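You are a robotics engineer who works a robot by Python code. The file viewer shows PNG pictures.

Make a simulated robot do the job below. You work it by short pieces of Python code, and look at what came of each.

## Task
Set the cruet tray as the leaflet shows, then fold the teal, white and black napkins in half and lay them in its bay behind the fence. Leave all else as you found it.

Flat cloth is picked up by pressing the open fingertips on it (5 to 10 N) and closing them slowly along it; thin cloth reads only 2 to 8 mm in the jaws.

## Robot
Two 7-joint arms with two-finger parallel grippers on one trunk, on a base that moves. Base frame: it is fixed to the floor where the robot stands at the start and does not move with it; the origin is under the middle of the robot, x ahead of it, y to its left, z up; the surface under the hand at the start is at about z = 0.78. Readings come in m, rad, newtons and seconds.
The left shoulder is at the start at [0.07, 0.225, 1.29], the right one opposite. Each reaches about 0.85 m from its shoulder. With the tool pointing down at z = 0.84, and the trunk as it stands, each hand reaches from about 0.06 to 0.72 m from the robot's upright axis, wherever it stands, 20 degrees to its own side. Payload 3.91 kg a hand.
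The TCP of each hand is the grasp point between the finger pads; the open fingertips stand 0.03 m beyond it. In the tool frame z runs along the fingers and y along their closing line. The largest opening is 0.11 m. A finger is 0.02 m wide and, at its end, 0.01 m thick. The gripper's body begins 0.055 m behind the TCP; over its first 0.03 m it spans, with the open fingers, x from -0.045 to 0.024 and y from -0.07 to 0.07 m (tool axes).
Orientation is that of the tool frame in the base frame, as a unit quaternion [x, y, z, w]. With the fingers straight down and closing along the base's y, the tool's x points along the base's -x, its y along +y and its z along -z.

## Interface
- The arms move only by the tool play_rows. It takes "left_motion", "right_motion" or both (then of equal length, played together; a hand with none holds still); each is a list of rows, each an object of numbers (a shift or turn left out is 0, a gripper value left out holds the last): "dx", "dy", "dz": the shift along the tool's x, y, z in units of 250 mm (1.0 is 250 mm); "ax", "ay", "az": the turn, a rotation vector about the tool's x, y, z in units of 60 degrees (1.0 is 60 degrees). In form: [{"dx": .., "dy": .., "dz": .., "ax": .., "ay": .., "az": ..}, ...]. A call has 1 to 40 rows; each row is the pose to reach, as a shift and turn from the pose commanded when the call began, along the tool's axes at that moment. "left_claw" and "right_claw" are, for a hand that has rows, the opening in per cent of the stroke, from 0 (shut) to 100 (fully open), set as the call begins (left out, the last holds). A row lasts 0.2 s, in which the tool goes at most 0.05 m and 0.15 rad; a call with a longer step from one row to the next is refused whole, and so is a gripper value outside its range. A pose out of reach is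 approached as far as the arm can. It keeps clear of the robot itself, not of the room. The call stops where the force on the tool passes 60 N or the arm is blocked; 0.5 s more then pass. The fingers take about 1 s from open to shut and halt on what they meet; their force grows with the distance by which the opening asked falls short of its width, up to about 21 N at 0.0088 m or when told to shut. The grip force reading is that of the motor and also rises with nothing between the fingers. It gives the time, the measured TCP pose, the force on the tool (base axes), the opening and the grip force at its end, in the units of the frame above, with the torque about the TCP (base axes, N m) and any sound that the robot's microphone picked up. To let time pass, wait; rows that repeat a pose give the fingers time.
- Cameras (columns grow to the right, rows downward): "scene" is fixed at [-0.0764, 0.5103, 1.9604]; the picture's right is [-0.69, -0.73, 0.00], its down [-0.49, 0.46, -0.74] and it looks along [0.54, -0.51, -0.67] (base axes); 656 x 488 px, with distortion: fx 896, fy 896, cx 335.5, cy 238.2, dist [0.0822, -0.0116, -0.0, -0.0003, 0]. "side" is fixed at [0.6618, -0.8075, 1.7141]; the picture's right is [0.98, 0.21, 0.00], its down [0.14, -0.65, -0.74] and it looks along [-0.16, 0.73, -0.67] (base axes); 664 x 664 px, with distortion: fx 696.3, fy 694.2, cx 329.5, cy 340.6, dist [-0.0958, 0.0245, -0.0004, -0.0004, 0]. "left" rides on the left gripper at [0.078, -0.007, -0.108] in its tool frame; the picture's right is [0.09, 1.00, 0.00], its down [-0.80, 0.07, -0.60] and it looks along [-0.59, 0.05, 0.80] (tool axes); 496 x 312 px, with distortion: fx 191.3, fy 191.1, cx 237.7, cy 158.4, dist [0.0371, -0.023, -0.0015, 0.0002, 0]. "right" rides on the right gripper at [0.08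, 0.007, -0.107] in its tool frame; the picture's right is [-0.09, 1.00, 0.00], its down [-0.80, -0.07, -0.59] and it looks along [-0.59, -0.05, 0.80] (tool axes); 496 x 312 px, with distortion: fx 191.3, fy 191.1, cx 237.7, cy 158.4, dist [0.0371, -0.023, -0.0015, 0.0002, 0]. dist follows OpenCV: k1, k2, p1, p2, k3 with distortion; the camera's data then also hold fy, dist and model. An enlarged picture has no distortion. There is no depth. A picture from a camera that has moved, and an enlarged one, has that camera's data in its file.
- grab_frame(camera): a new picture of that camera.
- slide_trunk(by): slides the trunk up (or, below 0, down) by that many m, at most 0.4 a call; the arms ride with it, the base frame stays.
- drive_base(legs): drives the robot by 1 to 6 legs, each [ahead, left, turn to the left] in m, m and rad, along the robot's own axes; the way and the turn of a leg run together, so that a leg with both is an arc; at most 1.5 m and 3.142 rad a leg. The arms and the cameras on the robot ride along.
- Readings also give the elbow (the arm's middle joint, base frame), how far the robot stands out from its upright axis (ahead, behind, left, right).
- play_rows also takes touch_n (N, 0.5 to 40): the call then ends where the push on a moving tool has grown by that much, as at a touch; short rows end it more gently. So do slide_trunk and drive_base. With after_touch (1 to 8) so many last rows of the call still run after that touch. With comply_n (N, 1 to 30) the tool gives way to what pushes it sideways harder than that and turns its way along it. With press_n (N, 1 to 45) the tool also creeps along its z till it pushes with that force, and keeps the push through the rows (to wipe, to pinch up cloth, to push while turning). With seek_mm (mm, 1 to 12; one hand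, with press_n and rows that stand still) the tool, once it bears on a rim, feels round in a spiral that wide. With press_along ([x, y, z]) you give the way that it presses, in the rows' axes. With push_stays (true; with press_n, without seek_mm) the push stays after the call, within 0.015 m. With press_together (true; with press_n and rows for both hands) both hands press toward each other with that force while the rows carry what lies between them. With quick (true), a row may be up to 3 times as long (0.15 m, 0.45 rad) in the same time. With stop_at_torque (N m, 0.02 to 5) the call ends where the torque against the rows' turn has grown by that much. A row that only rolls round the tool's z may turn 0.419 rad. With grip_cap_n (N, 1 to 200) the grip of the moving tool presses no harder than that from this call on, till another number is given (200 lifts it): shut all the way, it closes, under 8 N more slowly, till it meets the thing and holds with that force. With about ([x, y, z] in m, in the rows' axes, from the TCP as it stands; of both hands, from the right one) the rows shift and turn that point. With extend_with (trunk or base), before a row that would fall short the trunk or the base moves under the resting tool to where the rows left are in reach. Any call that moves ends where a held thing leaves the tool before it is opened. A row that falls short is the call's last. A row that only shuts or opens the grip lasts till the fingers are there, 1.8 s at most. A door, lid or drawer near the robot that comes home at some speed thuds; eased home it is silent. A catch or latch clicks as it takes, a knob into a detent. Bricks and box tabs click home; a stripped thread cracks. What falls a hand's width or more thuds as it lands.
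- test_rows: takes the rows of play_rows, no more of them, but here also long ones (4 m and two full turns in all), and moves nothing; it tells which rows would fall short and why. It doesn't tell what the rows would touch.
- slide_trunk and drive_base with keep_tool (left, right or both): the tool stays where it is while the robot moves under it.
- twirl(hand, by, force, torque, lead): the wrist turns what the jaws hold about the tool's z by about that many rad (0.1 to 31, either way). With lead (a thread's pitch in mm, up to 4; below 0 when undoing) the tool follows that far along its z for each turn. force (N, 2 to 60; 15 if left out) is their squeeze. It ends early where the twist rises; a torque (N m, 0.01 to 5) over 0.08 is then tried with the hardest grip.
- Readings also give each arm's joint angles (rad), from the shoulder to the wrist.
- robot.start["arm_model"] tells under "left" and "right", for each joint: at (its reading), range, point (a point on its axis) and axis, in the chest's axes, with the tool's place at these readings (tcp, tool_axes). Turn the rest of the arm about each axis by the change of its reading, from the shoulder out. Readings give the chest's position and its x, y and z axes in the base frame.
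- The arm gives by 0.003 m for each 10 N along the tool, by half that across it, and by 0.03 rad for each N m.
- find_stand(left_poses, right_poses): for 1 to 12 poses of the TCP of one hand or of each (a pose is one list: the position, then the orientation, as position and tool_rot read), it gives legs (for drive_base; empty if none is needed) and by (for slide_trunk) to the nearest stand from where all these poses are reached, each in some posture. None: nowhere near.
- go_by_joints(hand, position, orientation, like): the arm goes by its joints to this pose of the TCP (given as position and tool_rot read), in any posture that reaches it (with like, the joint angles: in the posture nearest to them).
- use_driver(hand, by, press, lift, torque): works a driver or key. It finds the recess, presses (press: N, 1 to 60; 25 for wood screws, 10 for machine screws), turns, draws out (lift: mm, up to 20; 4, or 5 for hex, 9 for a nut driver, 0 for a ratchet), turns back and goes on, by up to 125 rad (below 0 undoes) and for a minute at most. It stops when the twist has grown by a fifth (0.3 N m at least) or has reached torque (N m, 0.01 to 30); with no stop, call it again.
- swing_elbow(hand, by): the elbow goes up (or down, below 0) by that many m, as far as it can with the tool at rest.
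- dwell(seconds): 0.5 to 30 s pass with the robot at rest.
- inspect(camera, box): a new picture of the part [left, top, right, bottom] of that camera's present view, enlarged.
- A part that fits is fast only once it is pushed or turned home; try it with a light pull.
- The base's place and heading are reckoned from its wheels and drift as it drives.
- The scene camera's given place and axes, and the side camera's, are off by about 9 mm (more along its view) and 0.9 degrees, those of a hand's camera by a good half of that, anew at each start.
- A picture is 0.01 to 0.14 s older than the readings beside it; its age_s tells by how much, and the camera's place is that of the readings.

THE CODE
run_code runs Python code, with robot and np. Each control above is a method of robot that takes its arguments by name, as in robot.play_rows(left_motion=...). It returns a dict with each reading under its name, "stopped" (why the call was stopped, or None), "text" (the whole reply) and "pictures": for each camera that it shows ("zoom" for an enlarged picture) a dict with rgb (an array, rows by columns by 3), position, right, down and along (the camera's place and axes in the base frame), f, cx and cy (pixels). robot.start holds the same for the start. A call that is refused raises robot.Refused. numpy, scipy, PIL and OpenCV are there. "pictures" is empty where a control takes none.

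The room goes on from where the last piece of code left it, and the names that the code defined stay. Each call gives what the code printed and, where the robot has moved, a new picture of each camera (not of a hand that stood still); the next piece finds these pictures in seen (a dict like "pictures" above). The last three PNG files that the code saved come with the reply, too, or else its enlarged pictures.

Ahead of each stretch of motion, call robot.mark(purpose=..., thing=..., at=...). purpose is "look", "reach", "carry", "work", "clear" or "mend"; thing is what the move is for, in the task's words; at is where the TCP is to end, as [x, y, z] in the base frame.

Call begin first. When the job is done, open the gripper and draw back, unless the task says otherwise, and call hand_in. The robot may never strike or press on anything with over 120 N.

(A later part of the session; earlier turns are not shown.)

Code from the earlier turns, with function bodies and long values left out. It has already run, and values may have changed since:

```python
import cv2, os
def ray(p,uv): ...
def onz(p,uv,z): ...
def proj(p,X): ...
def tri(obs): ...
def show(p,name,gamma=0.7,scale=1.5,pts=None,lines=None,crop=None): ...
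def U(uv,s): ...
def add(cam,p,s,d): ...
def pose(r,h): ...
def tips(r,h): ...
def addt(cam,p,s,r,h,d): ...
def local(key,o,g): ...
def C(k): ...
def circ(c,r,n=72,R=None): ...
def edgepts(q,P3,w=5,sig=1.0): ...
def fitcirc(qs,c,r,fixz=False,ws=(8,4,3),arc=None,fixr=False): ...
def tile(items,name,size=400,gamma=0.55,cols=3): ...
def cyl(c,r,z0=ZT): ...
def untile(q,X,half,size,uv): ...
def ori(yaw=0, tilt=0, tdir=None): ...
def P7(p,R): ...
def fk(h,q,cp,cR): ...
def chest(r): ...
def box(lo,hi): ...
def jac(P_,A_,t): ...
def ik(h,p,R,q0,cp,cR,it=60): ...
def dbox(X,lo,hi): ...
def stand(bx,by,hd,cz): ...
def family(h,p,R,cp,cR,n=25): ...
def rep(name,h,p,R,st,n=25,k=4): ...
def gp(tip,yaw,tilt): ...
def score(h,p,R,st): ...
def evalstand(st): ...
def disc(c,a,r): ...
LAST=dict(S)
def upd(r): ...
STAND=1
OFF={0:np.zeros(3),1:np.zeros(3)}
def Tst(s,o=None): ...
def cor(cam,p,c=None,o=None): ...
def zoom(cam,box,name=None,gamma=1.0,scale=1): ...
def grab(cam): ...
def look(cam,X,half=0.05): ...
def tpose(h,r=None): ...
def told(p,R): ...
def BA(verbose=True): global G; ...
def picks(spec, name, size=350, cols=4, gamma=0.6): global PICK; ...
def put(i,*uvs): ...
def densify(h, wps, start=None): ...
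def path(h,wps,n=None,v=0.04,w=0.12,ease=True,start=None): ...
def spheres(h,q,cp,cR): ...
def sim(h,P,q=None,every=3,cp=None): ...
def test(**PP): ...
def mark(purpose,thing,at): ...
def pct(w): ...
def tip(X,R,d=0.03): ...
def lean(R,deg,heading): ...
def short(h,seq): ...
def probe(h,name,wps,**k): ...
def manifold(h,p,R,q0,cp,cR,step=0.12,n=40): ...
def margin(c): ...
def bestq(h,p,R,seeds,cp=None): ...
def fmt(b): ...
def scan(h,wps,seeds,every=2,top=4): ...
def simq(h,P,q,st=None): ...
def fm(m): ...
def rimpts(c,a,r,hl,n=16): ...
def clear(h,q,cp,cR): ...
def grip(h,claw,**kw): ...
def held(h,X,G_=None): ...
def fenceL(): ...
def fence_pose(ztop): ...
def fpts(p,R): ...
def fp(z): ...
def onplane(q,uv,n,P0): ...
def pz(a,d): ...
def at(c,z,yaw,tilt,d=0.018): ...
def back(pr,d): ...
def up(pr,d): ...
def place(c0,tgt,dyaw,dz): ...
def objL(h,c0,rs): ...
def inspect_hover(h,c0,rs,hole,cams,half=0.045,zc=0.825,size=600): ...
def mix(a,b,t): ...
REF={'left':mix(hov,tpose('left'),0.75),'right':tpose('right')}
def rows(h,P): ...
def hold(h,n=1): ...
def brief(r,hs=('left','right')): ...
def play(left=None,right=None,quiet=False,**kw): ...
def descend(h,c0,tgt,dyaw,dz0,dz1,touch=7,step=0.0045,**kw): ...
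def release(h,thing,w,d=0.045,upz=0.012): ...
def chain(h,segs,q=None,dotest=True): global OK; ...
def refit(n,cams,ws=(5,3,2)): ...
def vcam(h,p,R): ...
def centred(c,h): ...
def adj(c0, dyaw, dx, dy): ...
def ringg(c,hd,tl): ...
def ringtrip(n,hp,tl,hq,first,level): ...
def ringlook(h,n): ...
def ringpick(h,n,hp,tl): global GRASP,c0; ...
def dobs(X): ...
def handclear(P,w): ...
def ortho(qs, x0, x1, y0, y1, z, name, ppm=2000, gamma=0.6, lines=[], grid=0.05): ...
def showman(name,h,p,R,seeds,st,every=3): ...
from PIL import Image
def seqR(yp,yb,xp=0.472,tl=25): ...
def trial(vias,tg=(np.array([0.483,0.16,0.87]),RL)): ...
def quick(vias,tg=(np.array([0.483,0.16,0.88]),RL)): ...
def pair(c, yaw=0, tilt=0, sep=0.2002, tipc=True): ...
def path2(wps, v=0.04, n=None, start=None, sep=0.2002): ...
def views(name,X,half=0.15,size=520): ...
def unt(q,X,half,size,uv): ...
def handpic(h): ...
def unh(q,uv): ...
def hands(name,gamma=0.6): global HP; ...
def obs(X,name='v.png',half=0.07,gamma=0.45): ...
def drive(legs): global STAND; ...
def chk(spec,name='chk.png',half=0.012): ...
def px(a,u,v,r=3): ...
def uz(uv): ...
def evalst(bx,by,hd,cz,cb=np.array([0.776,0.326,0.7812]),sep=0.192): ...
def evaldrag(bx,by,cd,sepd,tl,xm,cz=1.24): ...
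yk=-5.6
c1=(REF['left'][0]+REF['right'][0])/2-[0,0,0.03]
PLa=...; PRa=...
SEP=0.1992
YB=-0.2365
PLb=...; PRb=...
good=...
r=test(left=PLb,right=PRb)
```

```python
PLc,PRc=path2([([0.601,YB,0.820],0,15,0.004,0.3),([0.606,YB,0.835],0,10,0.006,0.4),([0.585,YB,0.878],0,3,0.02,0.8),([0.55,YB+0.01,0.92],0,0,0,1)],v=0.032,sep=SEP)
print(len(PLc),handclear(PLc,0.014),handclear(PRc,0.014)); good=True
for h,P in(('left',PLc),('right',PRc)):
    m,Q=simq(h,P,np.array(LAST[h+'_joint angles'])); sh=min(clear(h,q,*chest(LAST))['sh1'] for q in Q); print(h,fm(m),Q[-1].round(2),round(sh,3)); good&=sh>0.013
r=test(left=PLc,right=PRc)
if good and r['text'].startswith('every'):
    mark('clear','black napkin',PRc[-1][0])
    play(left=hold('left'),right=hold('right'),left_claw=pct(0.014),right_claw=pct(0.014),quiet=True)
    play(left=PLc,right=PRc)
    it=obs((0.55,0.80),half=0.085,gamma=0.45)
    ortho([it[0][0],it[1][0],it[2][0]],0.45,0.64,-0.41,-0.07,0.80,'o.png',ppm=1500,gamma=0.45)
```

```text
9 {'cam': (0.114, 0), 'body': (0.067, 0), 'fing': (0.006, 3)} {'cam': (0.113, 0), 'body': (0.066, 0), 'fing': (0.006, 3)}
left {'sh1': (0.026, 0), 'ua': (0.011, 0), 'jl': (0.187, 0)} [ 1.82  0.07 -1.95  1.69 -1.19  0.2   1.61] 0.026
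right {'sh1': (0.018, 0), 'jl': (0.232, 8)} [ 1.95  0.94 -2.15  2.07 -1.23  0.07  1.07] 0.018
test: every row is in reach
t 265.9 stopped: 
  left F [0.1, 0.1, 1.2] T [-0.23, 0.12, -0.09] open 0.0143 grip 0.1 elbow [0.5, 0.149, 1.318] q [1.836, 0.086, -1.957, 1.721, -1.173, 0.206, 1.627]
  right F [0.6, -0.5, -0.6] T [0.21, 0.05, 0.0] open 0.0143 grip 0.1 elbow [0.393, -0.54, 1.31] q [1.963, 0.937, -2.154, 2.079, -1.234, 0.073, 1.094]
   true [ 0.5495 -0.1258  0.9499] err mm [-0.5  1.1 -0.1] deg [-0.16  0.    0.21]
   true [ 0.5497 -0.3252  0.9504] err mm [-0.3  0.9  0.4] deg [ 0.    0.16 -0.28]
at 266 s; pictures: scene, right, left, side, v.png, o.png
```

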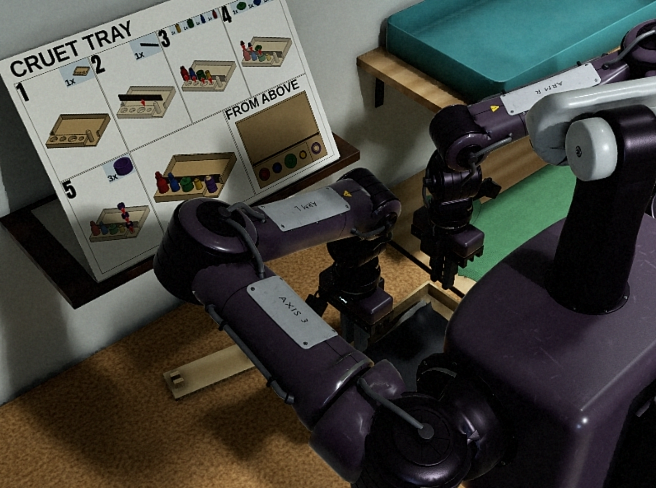

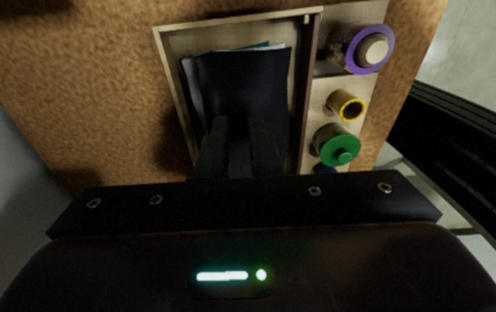

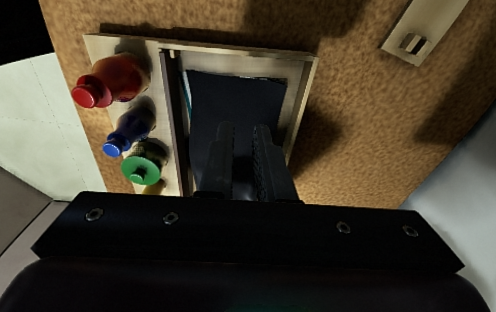

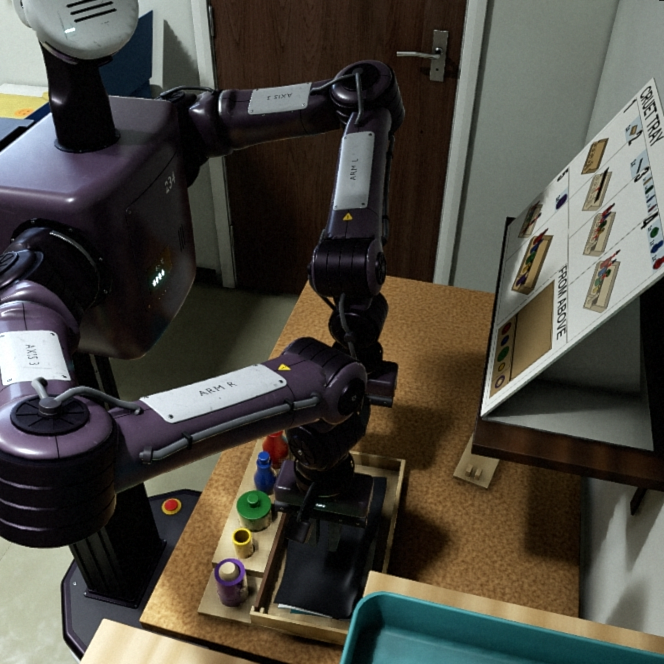

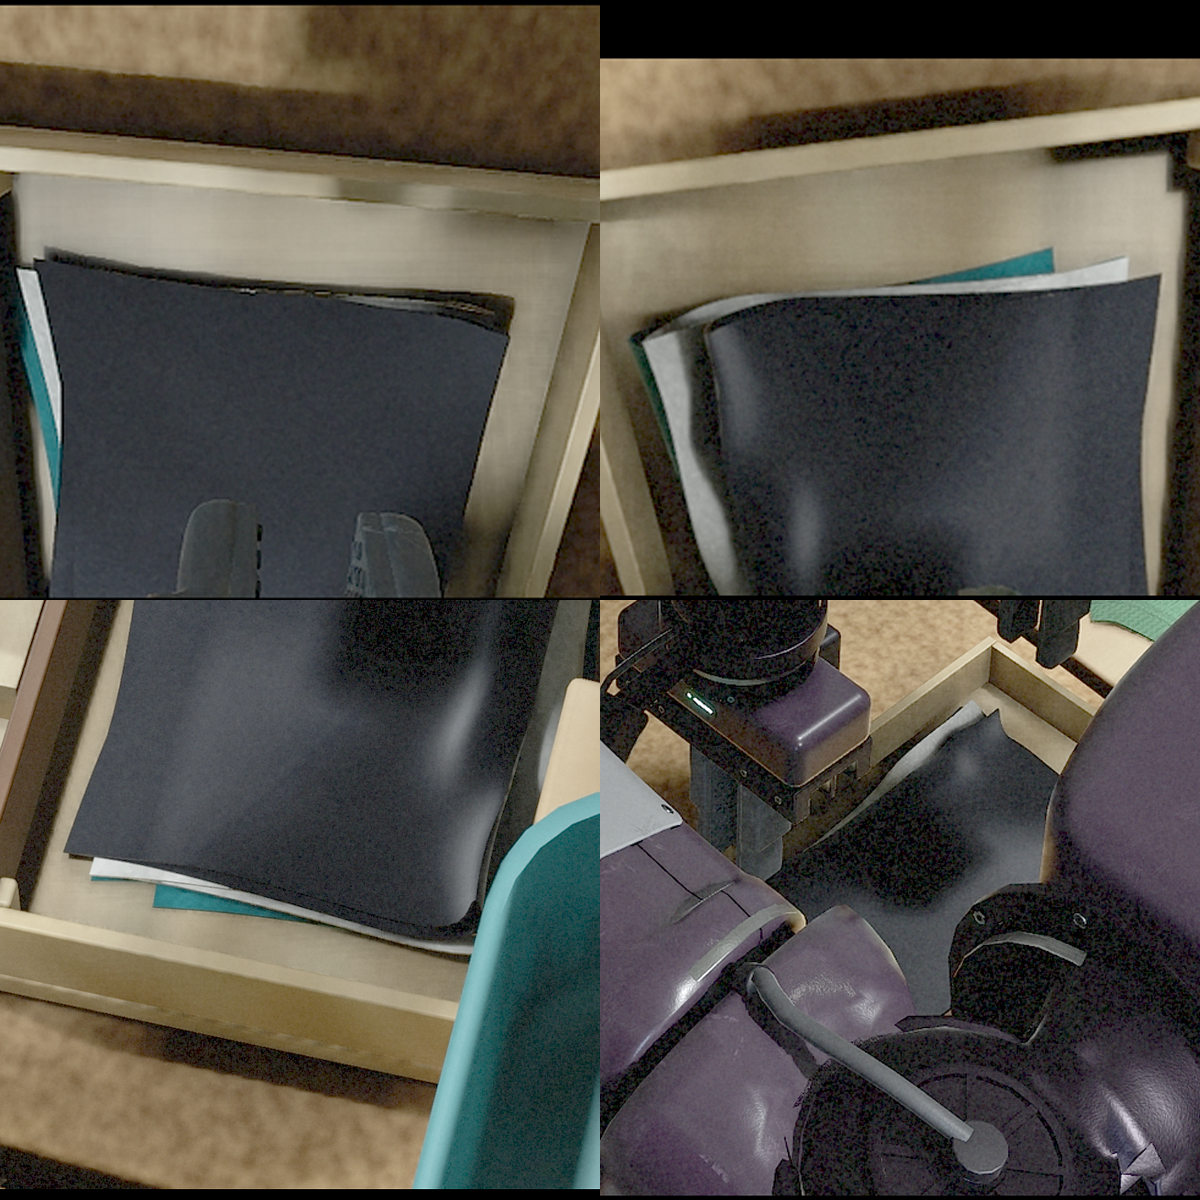

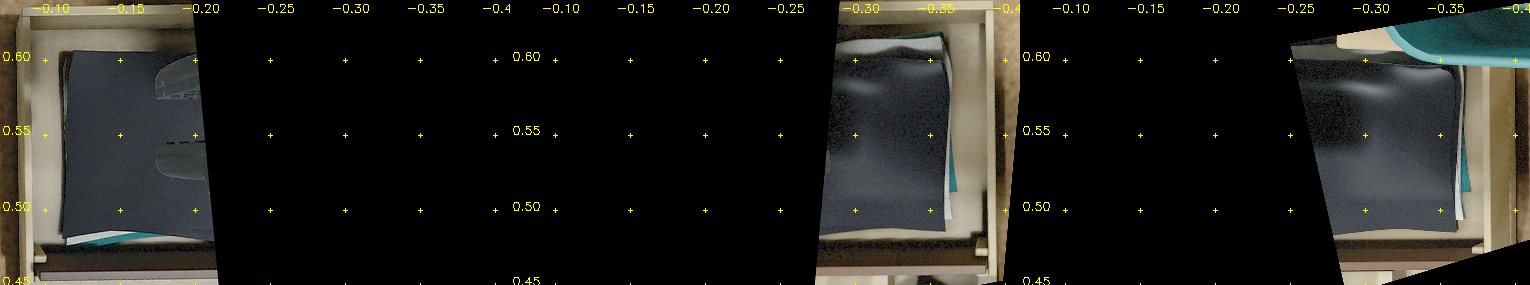

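```python
def U(k,uv):
    q,X,half,_=it[k]; return q,unt(q,X,half,600,np.array(uv,float)-[600*(k%2),600*(k//2)])
print('black crest R',tri([U(1,(708,333)),U(3,(998,709)),U(2,(474,901))]))
print('white crest R',tri([U(1,(644,343)),U(3,(975,701))]))
X=[0.595,-0.33,0.81]
it2=[(look('scene',X,0.06),np.array(X),0.06,[]),(look('side',X,0.06),np.array(X),0.06,[]),(look('right',X,0.06),np.array(X),0.06,[])]
X=[0.595,-0.13,0.81]; it2+=[(look('left',X,0.06),np.array(X),0.06,[]),(look('side',X,0.06),np.array(X),0.06,[])]
X=[0.49,-0.35,0.80]; it2+=[(look('side',X,0.04),np.array(X),0.04,[])]
tile(it2,'v.png',size=520,gamma=0.4)
```

```text
black crest R (array([ 0.596 , -0.3581,  0.8143]), [0.0008, 0.0003, 0.0006])
white crest R (array([ 0.6126, -0.3576,  0.8085]), [0.0009, 0.0009])
at 266 s; pictures: v.png
```

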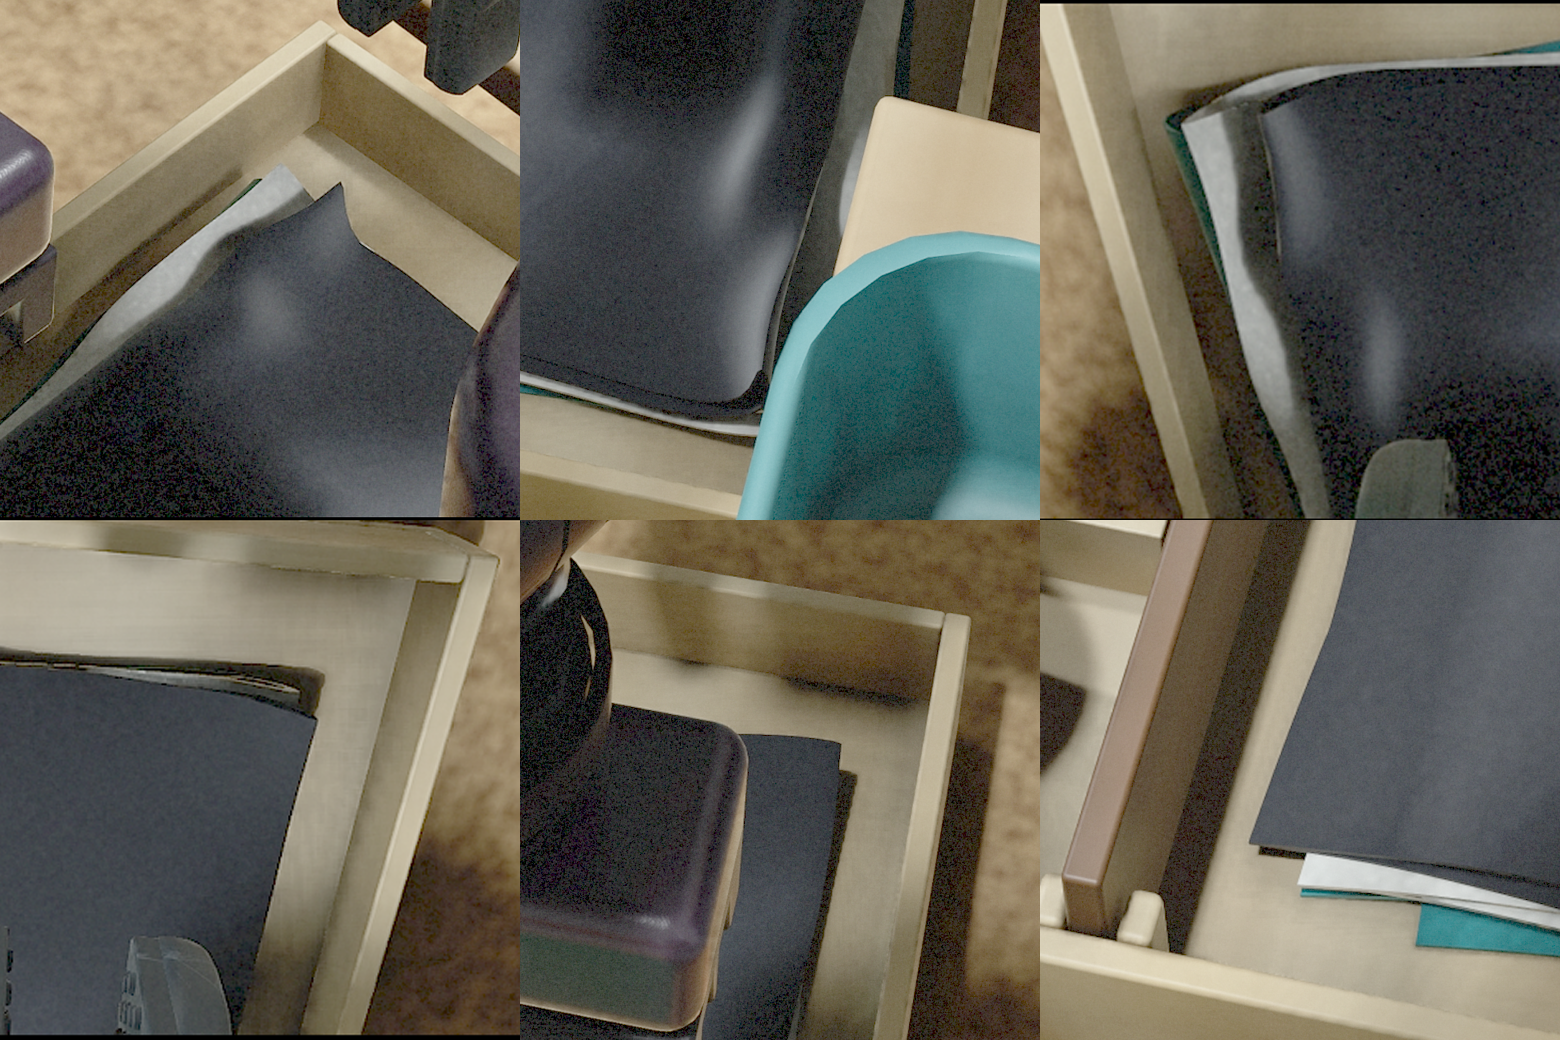

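```python
n=9
PL=path('left',[(np.array([0.535,-0.08,1.0]),ori(-90,5),0.04,1),(np.array([0.47,0.10,1.04]),ori(-85,20),0,1)],n=n)
PR=path('right',[(np.array([0.535,-0.34,1.0]),ori(90,8),0.04,1),(np.array([0.47,-0.42,1.06]),ori(85,30),0,1)],n=n)
good=True
for h,P in(('left',PL),('right',PR)):
    m,Q=simq(h,P,np.array(LAST[h+'_joint angles'])); sh=min(min(clear(h,q,*chest(LAST))[k] for k in('sh1','sh2')) for q in Q); print(h,fm(m),Q[-1].round(2),round(sh,3),handclear(P,0.11)); good&=sh>0.03
r=test(left=PL,right=PR)
if good and r['text'].startswith('every'):
    mark('clear','black napkin',PR[-1][0])
    play(left=PL,right=PR,left_claw=100,right_claw=100)
    X=[0.50,-0.237,0.82]
    tile([(look('side',X,0.2),np.array(X),0.2,[]),(look('scene',X,0.2),np.array(X),0.2,[])],'v.png',size=800,gamma=0.6,cols=2)
```

```text
left {'jl': (0.075, 8)} [ 2.1   1.33 -1.95  2.44 -1.23  0.31  1.25] 0.134 {'cam': (0.201, 0), 'body': (0.126, 0), 'fing': (0.053, 0)}
right {'jl': (0.03, 6)} [ 1.55  1.76 -1.37  2.17 -1.44  0.56  0.59] 0.076 {'cam': (0.224, 0), 'body': (0.159, 0), 'fing': (0.083, 0)}
test: every row is in reach
t 269.5 stopped: 
  left F [-0.6, 0.4, 0.7] T [-0.07, 0.07, -0.07] open 0.1099 grip 0.1 elbow [0.284, 0.429, 1.282] q [2.073, 1.346, -1.909, 2.45, -1.25, 0.305, 1.251]
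  right F [1.1, -1.1, 0.2] T [0.1, 0.16, 0.35] open 0.1095 grip 0.0 elbow [0.173, -0.608, 1.252] q [1.532, 1.768, -1.342, 2.192, -1.435, 0.559, 0.606]
   true [0.4688 0.0999 1.0399] err mm [-1.2 -0.1 -0.1] deg [ 0.2  -0.13  0.18]
   true [ 0.4693 -0.4188  1.0599] err mm [-0.7  1.2 -0.1] deg [-0.39  0.06  0.03]
at 269 s; pictures: scene, right, left, side, v.png
```

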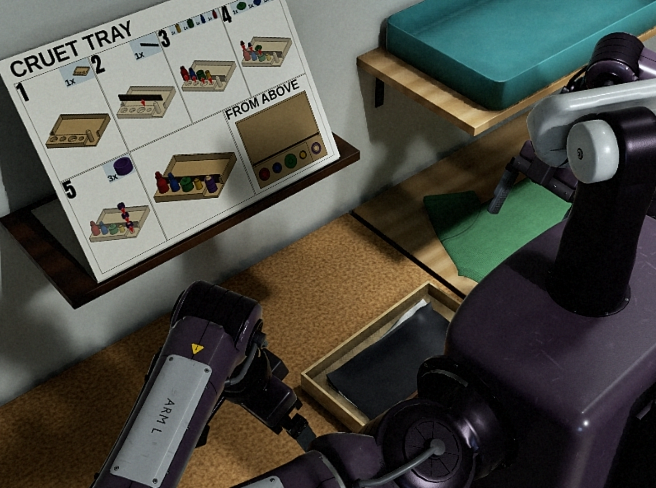

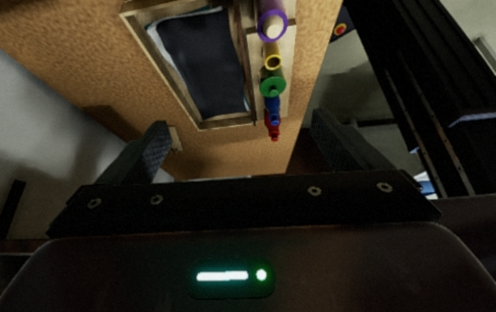

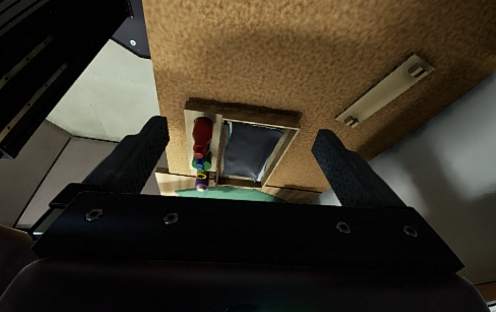

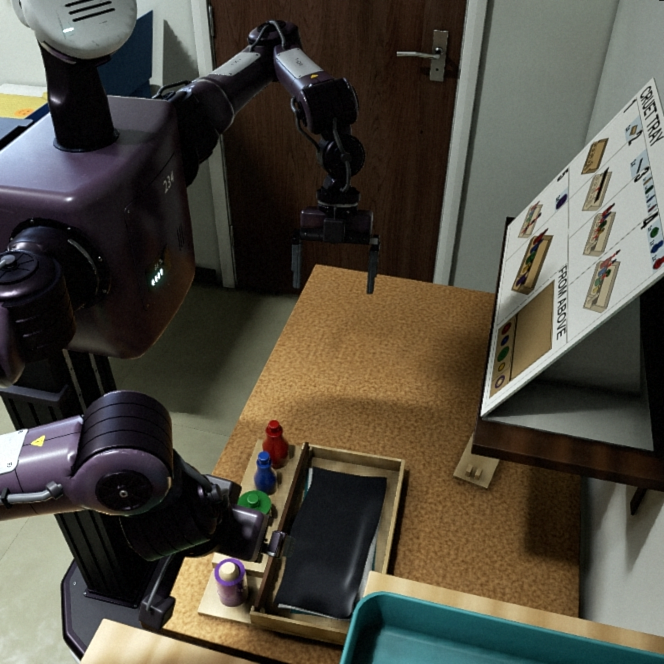

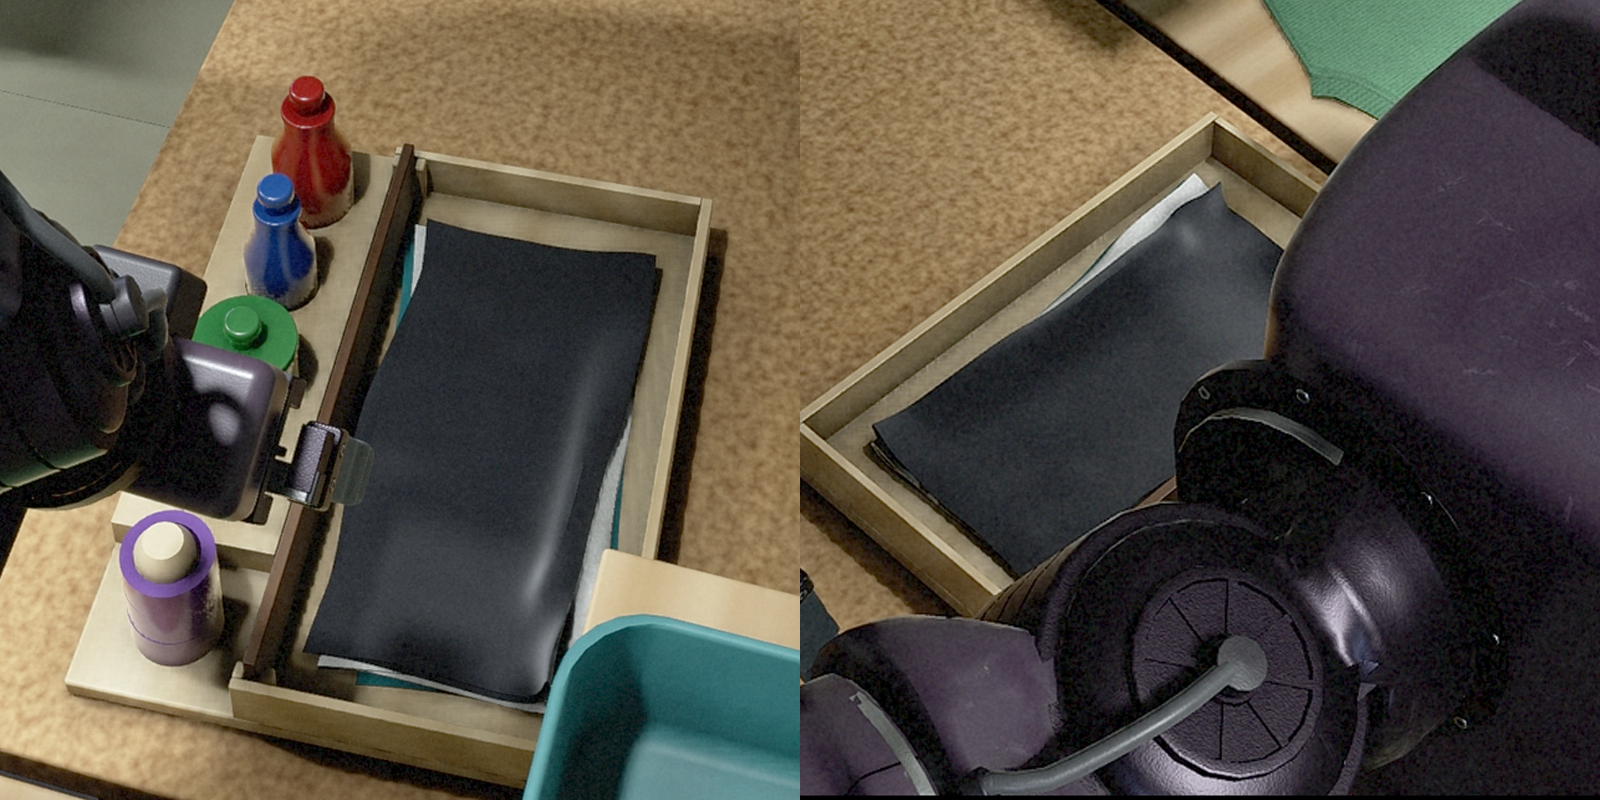

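```python
a=zoom('scene',[0,0,360,290]); b=zoom('right',[110,0,330,150])
A_=cv2.resize(np.asarray(a['rgb']),(1100,818),interpolation=cv2.INTER_CUBIC)
B_=cv2.resize((255*(np.asarray(b['rgb'])/255.)**0.6).astype(np.uint8),(1100,692),interpolation=cv2.INTER_CUBIC)
Image.fromarray(np.vstack([A_,B_])).save('final.png')
```

```text
at 269 s; pictures: final.png
```

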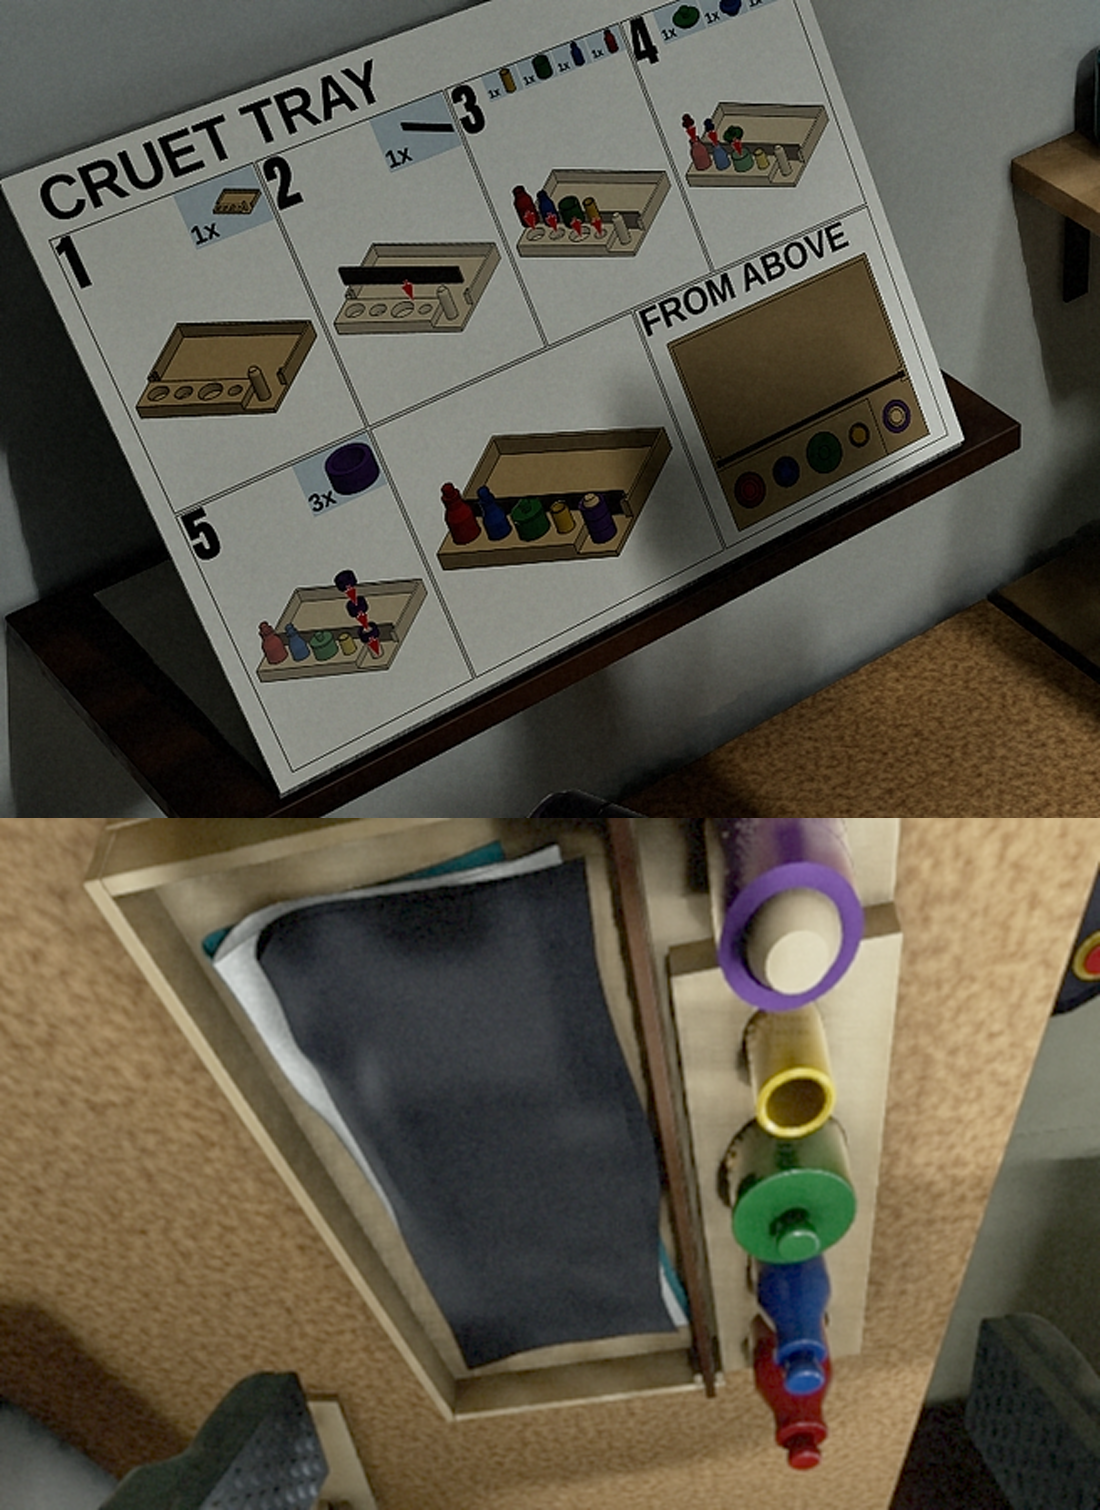

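Request:
hand_in()

```text
Handed in.
```

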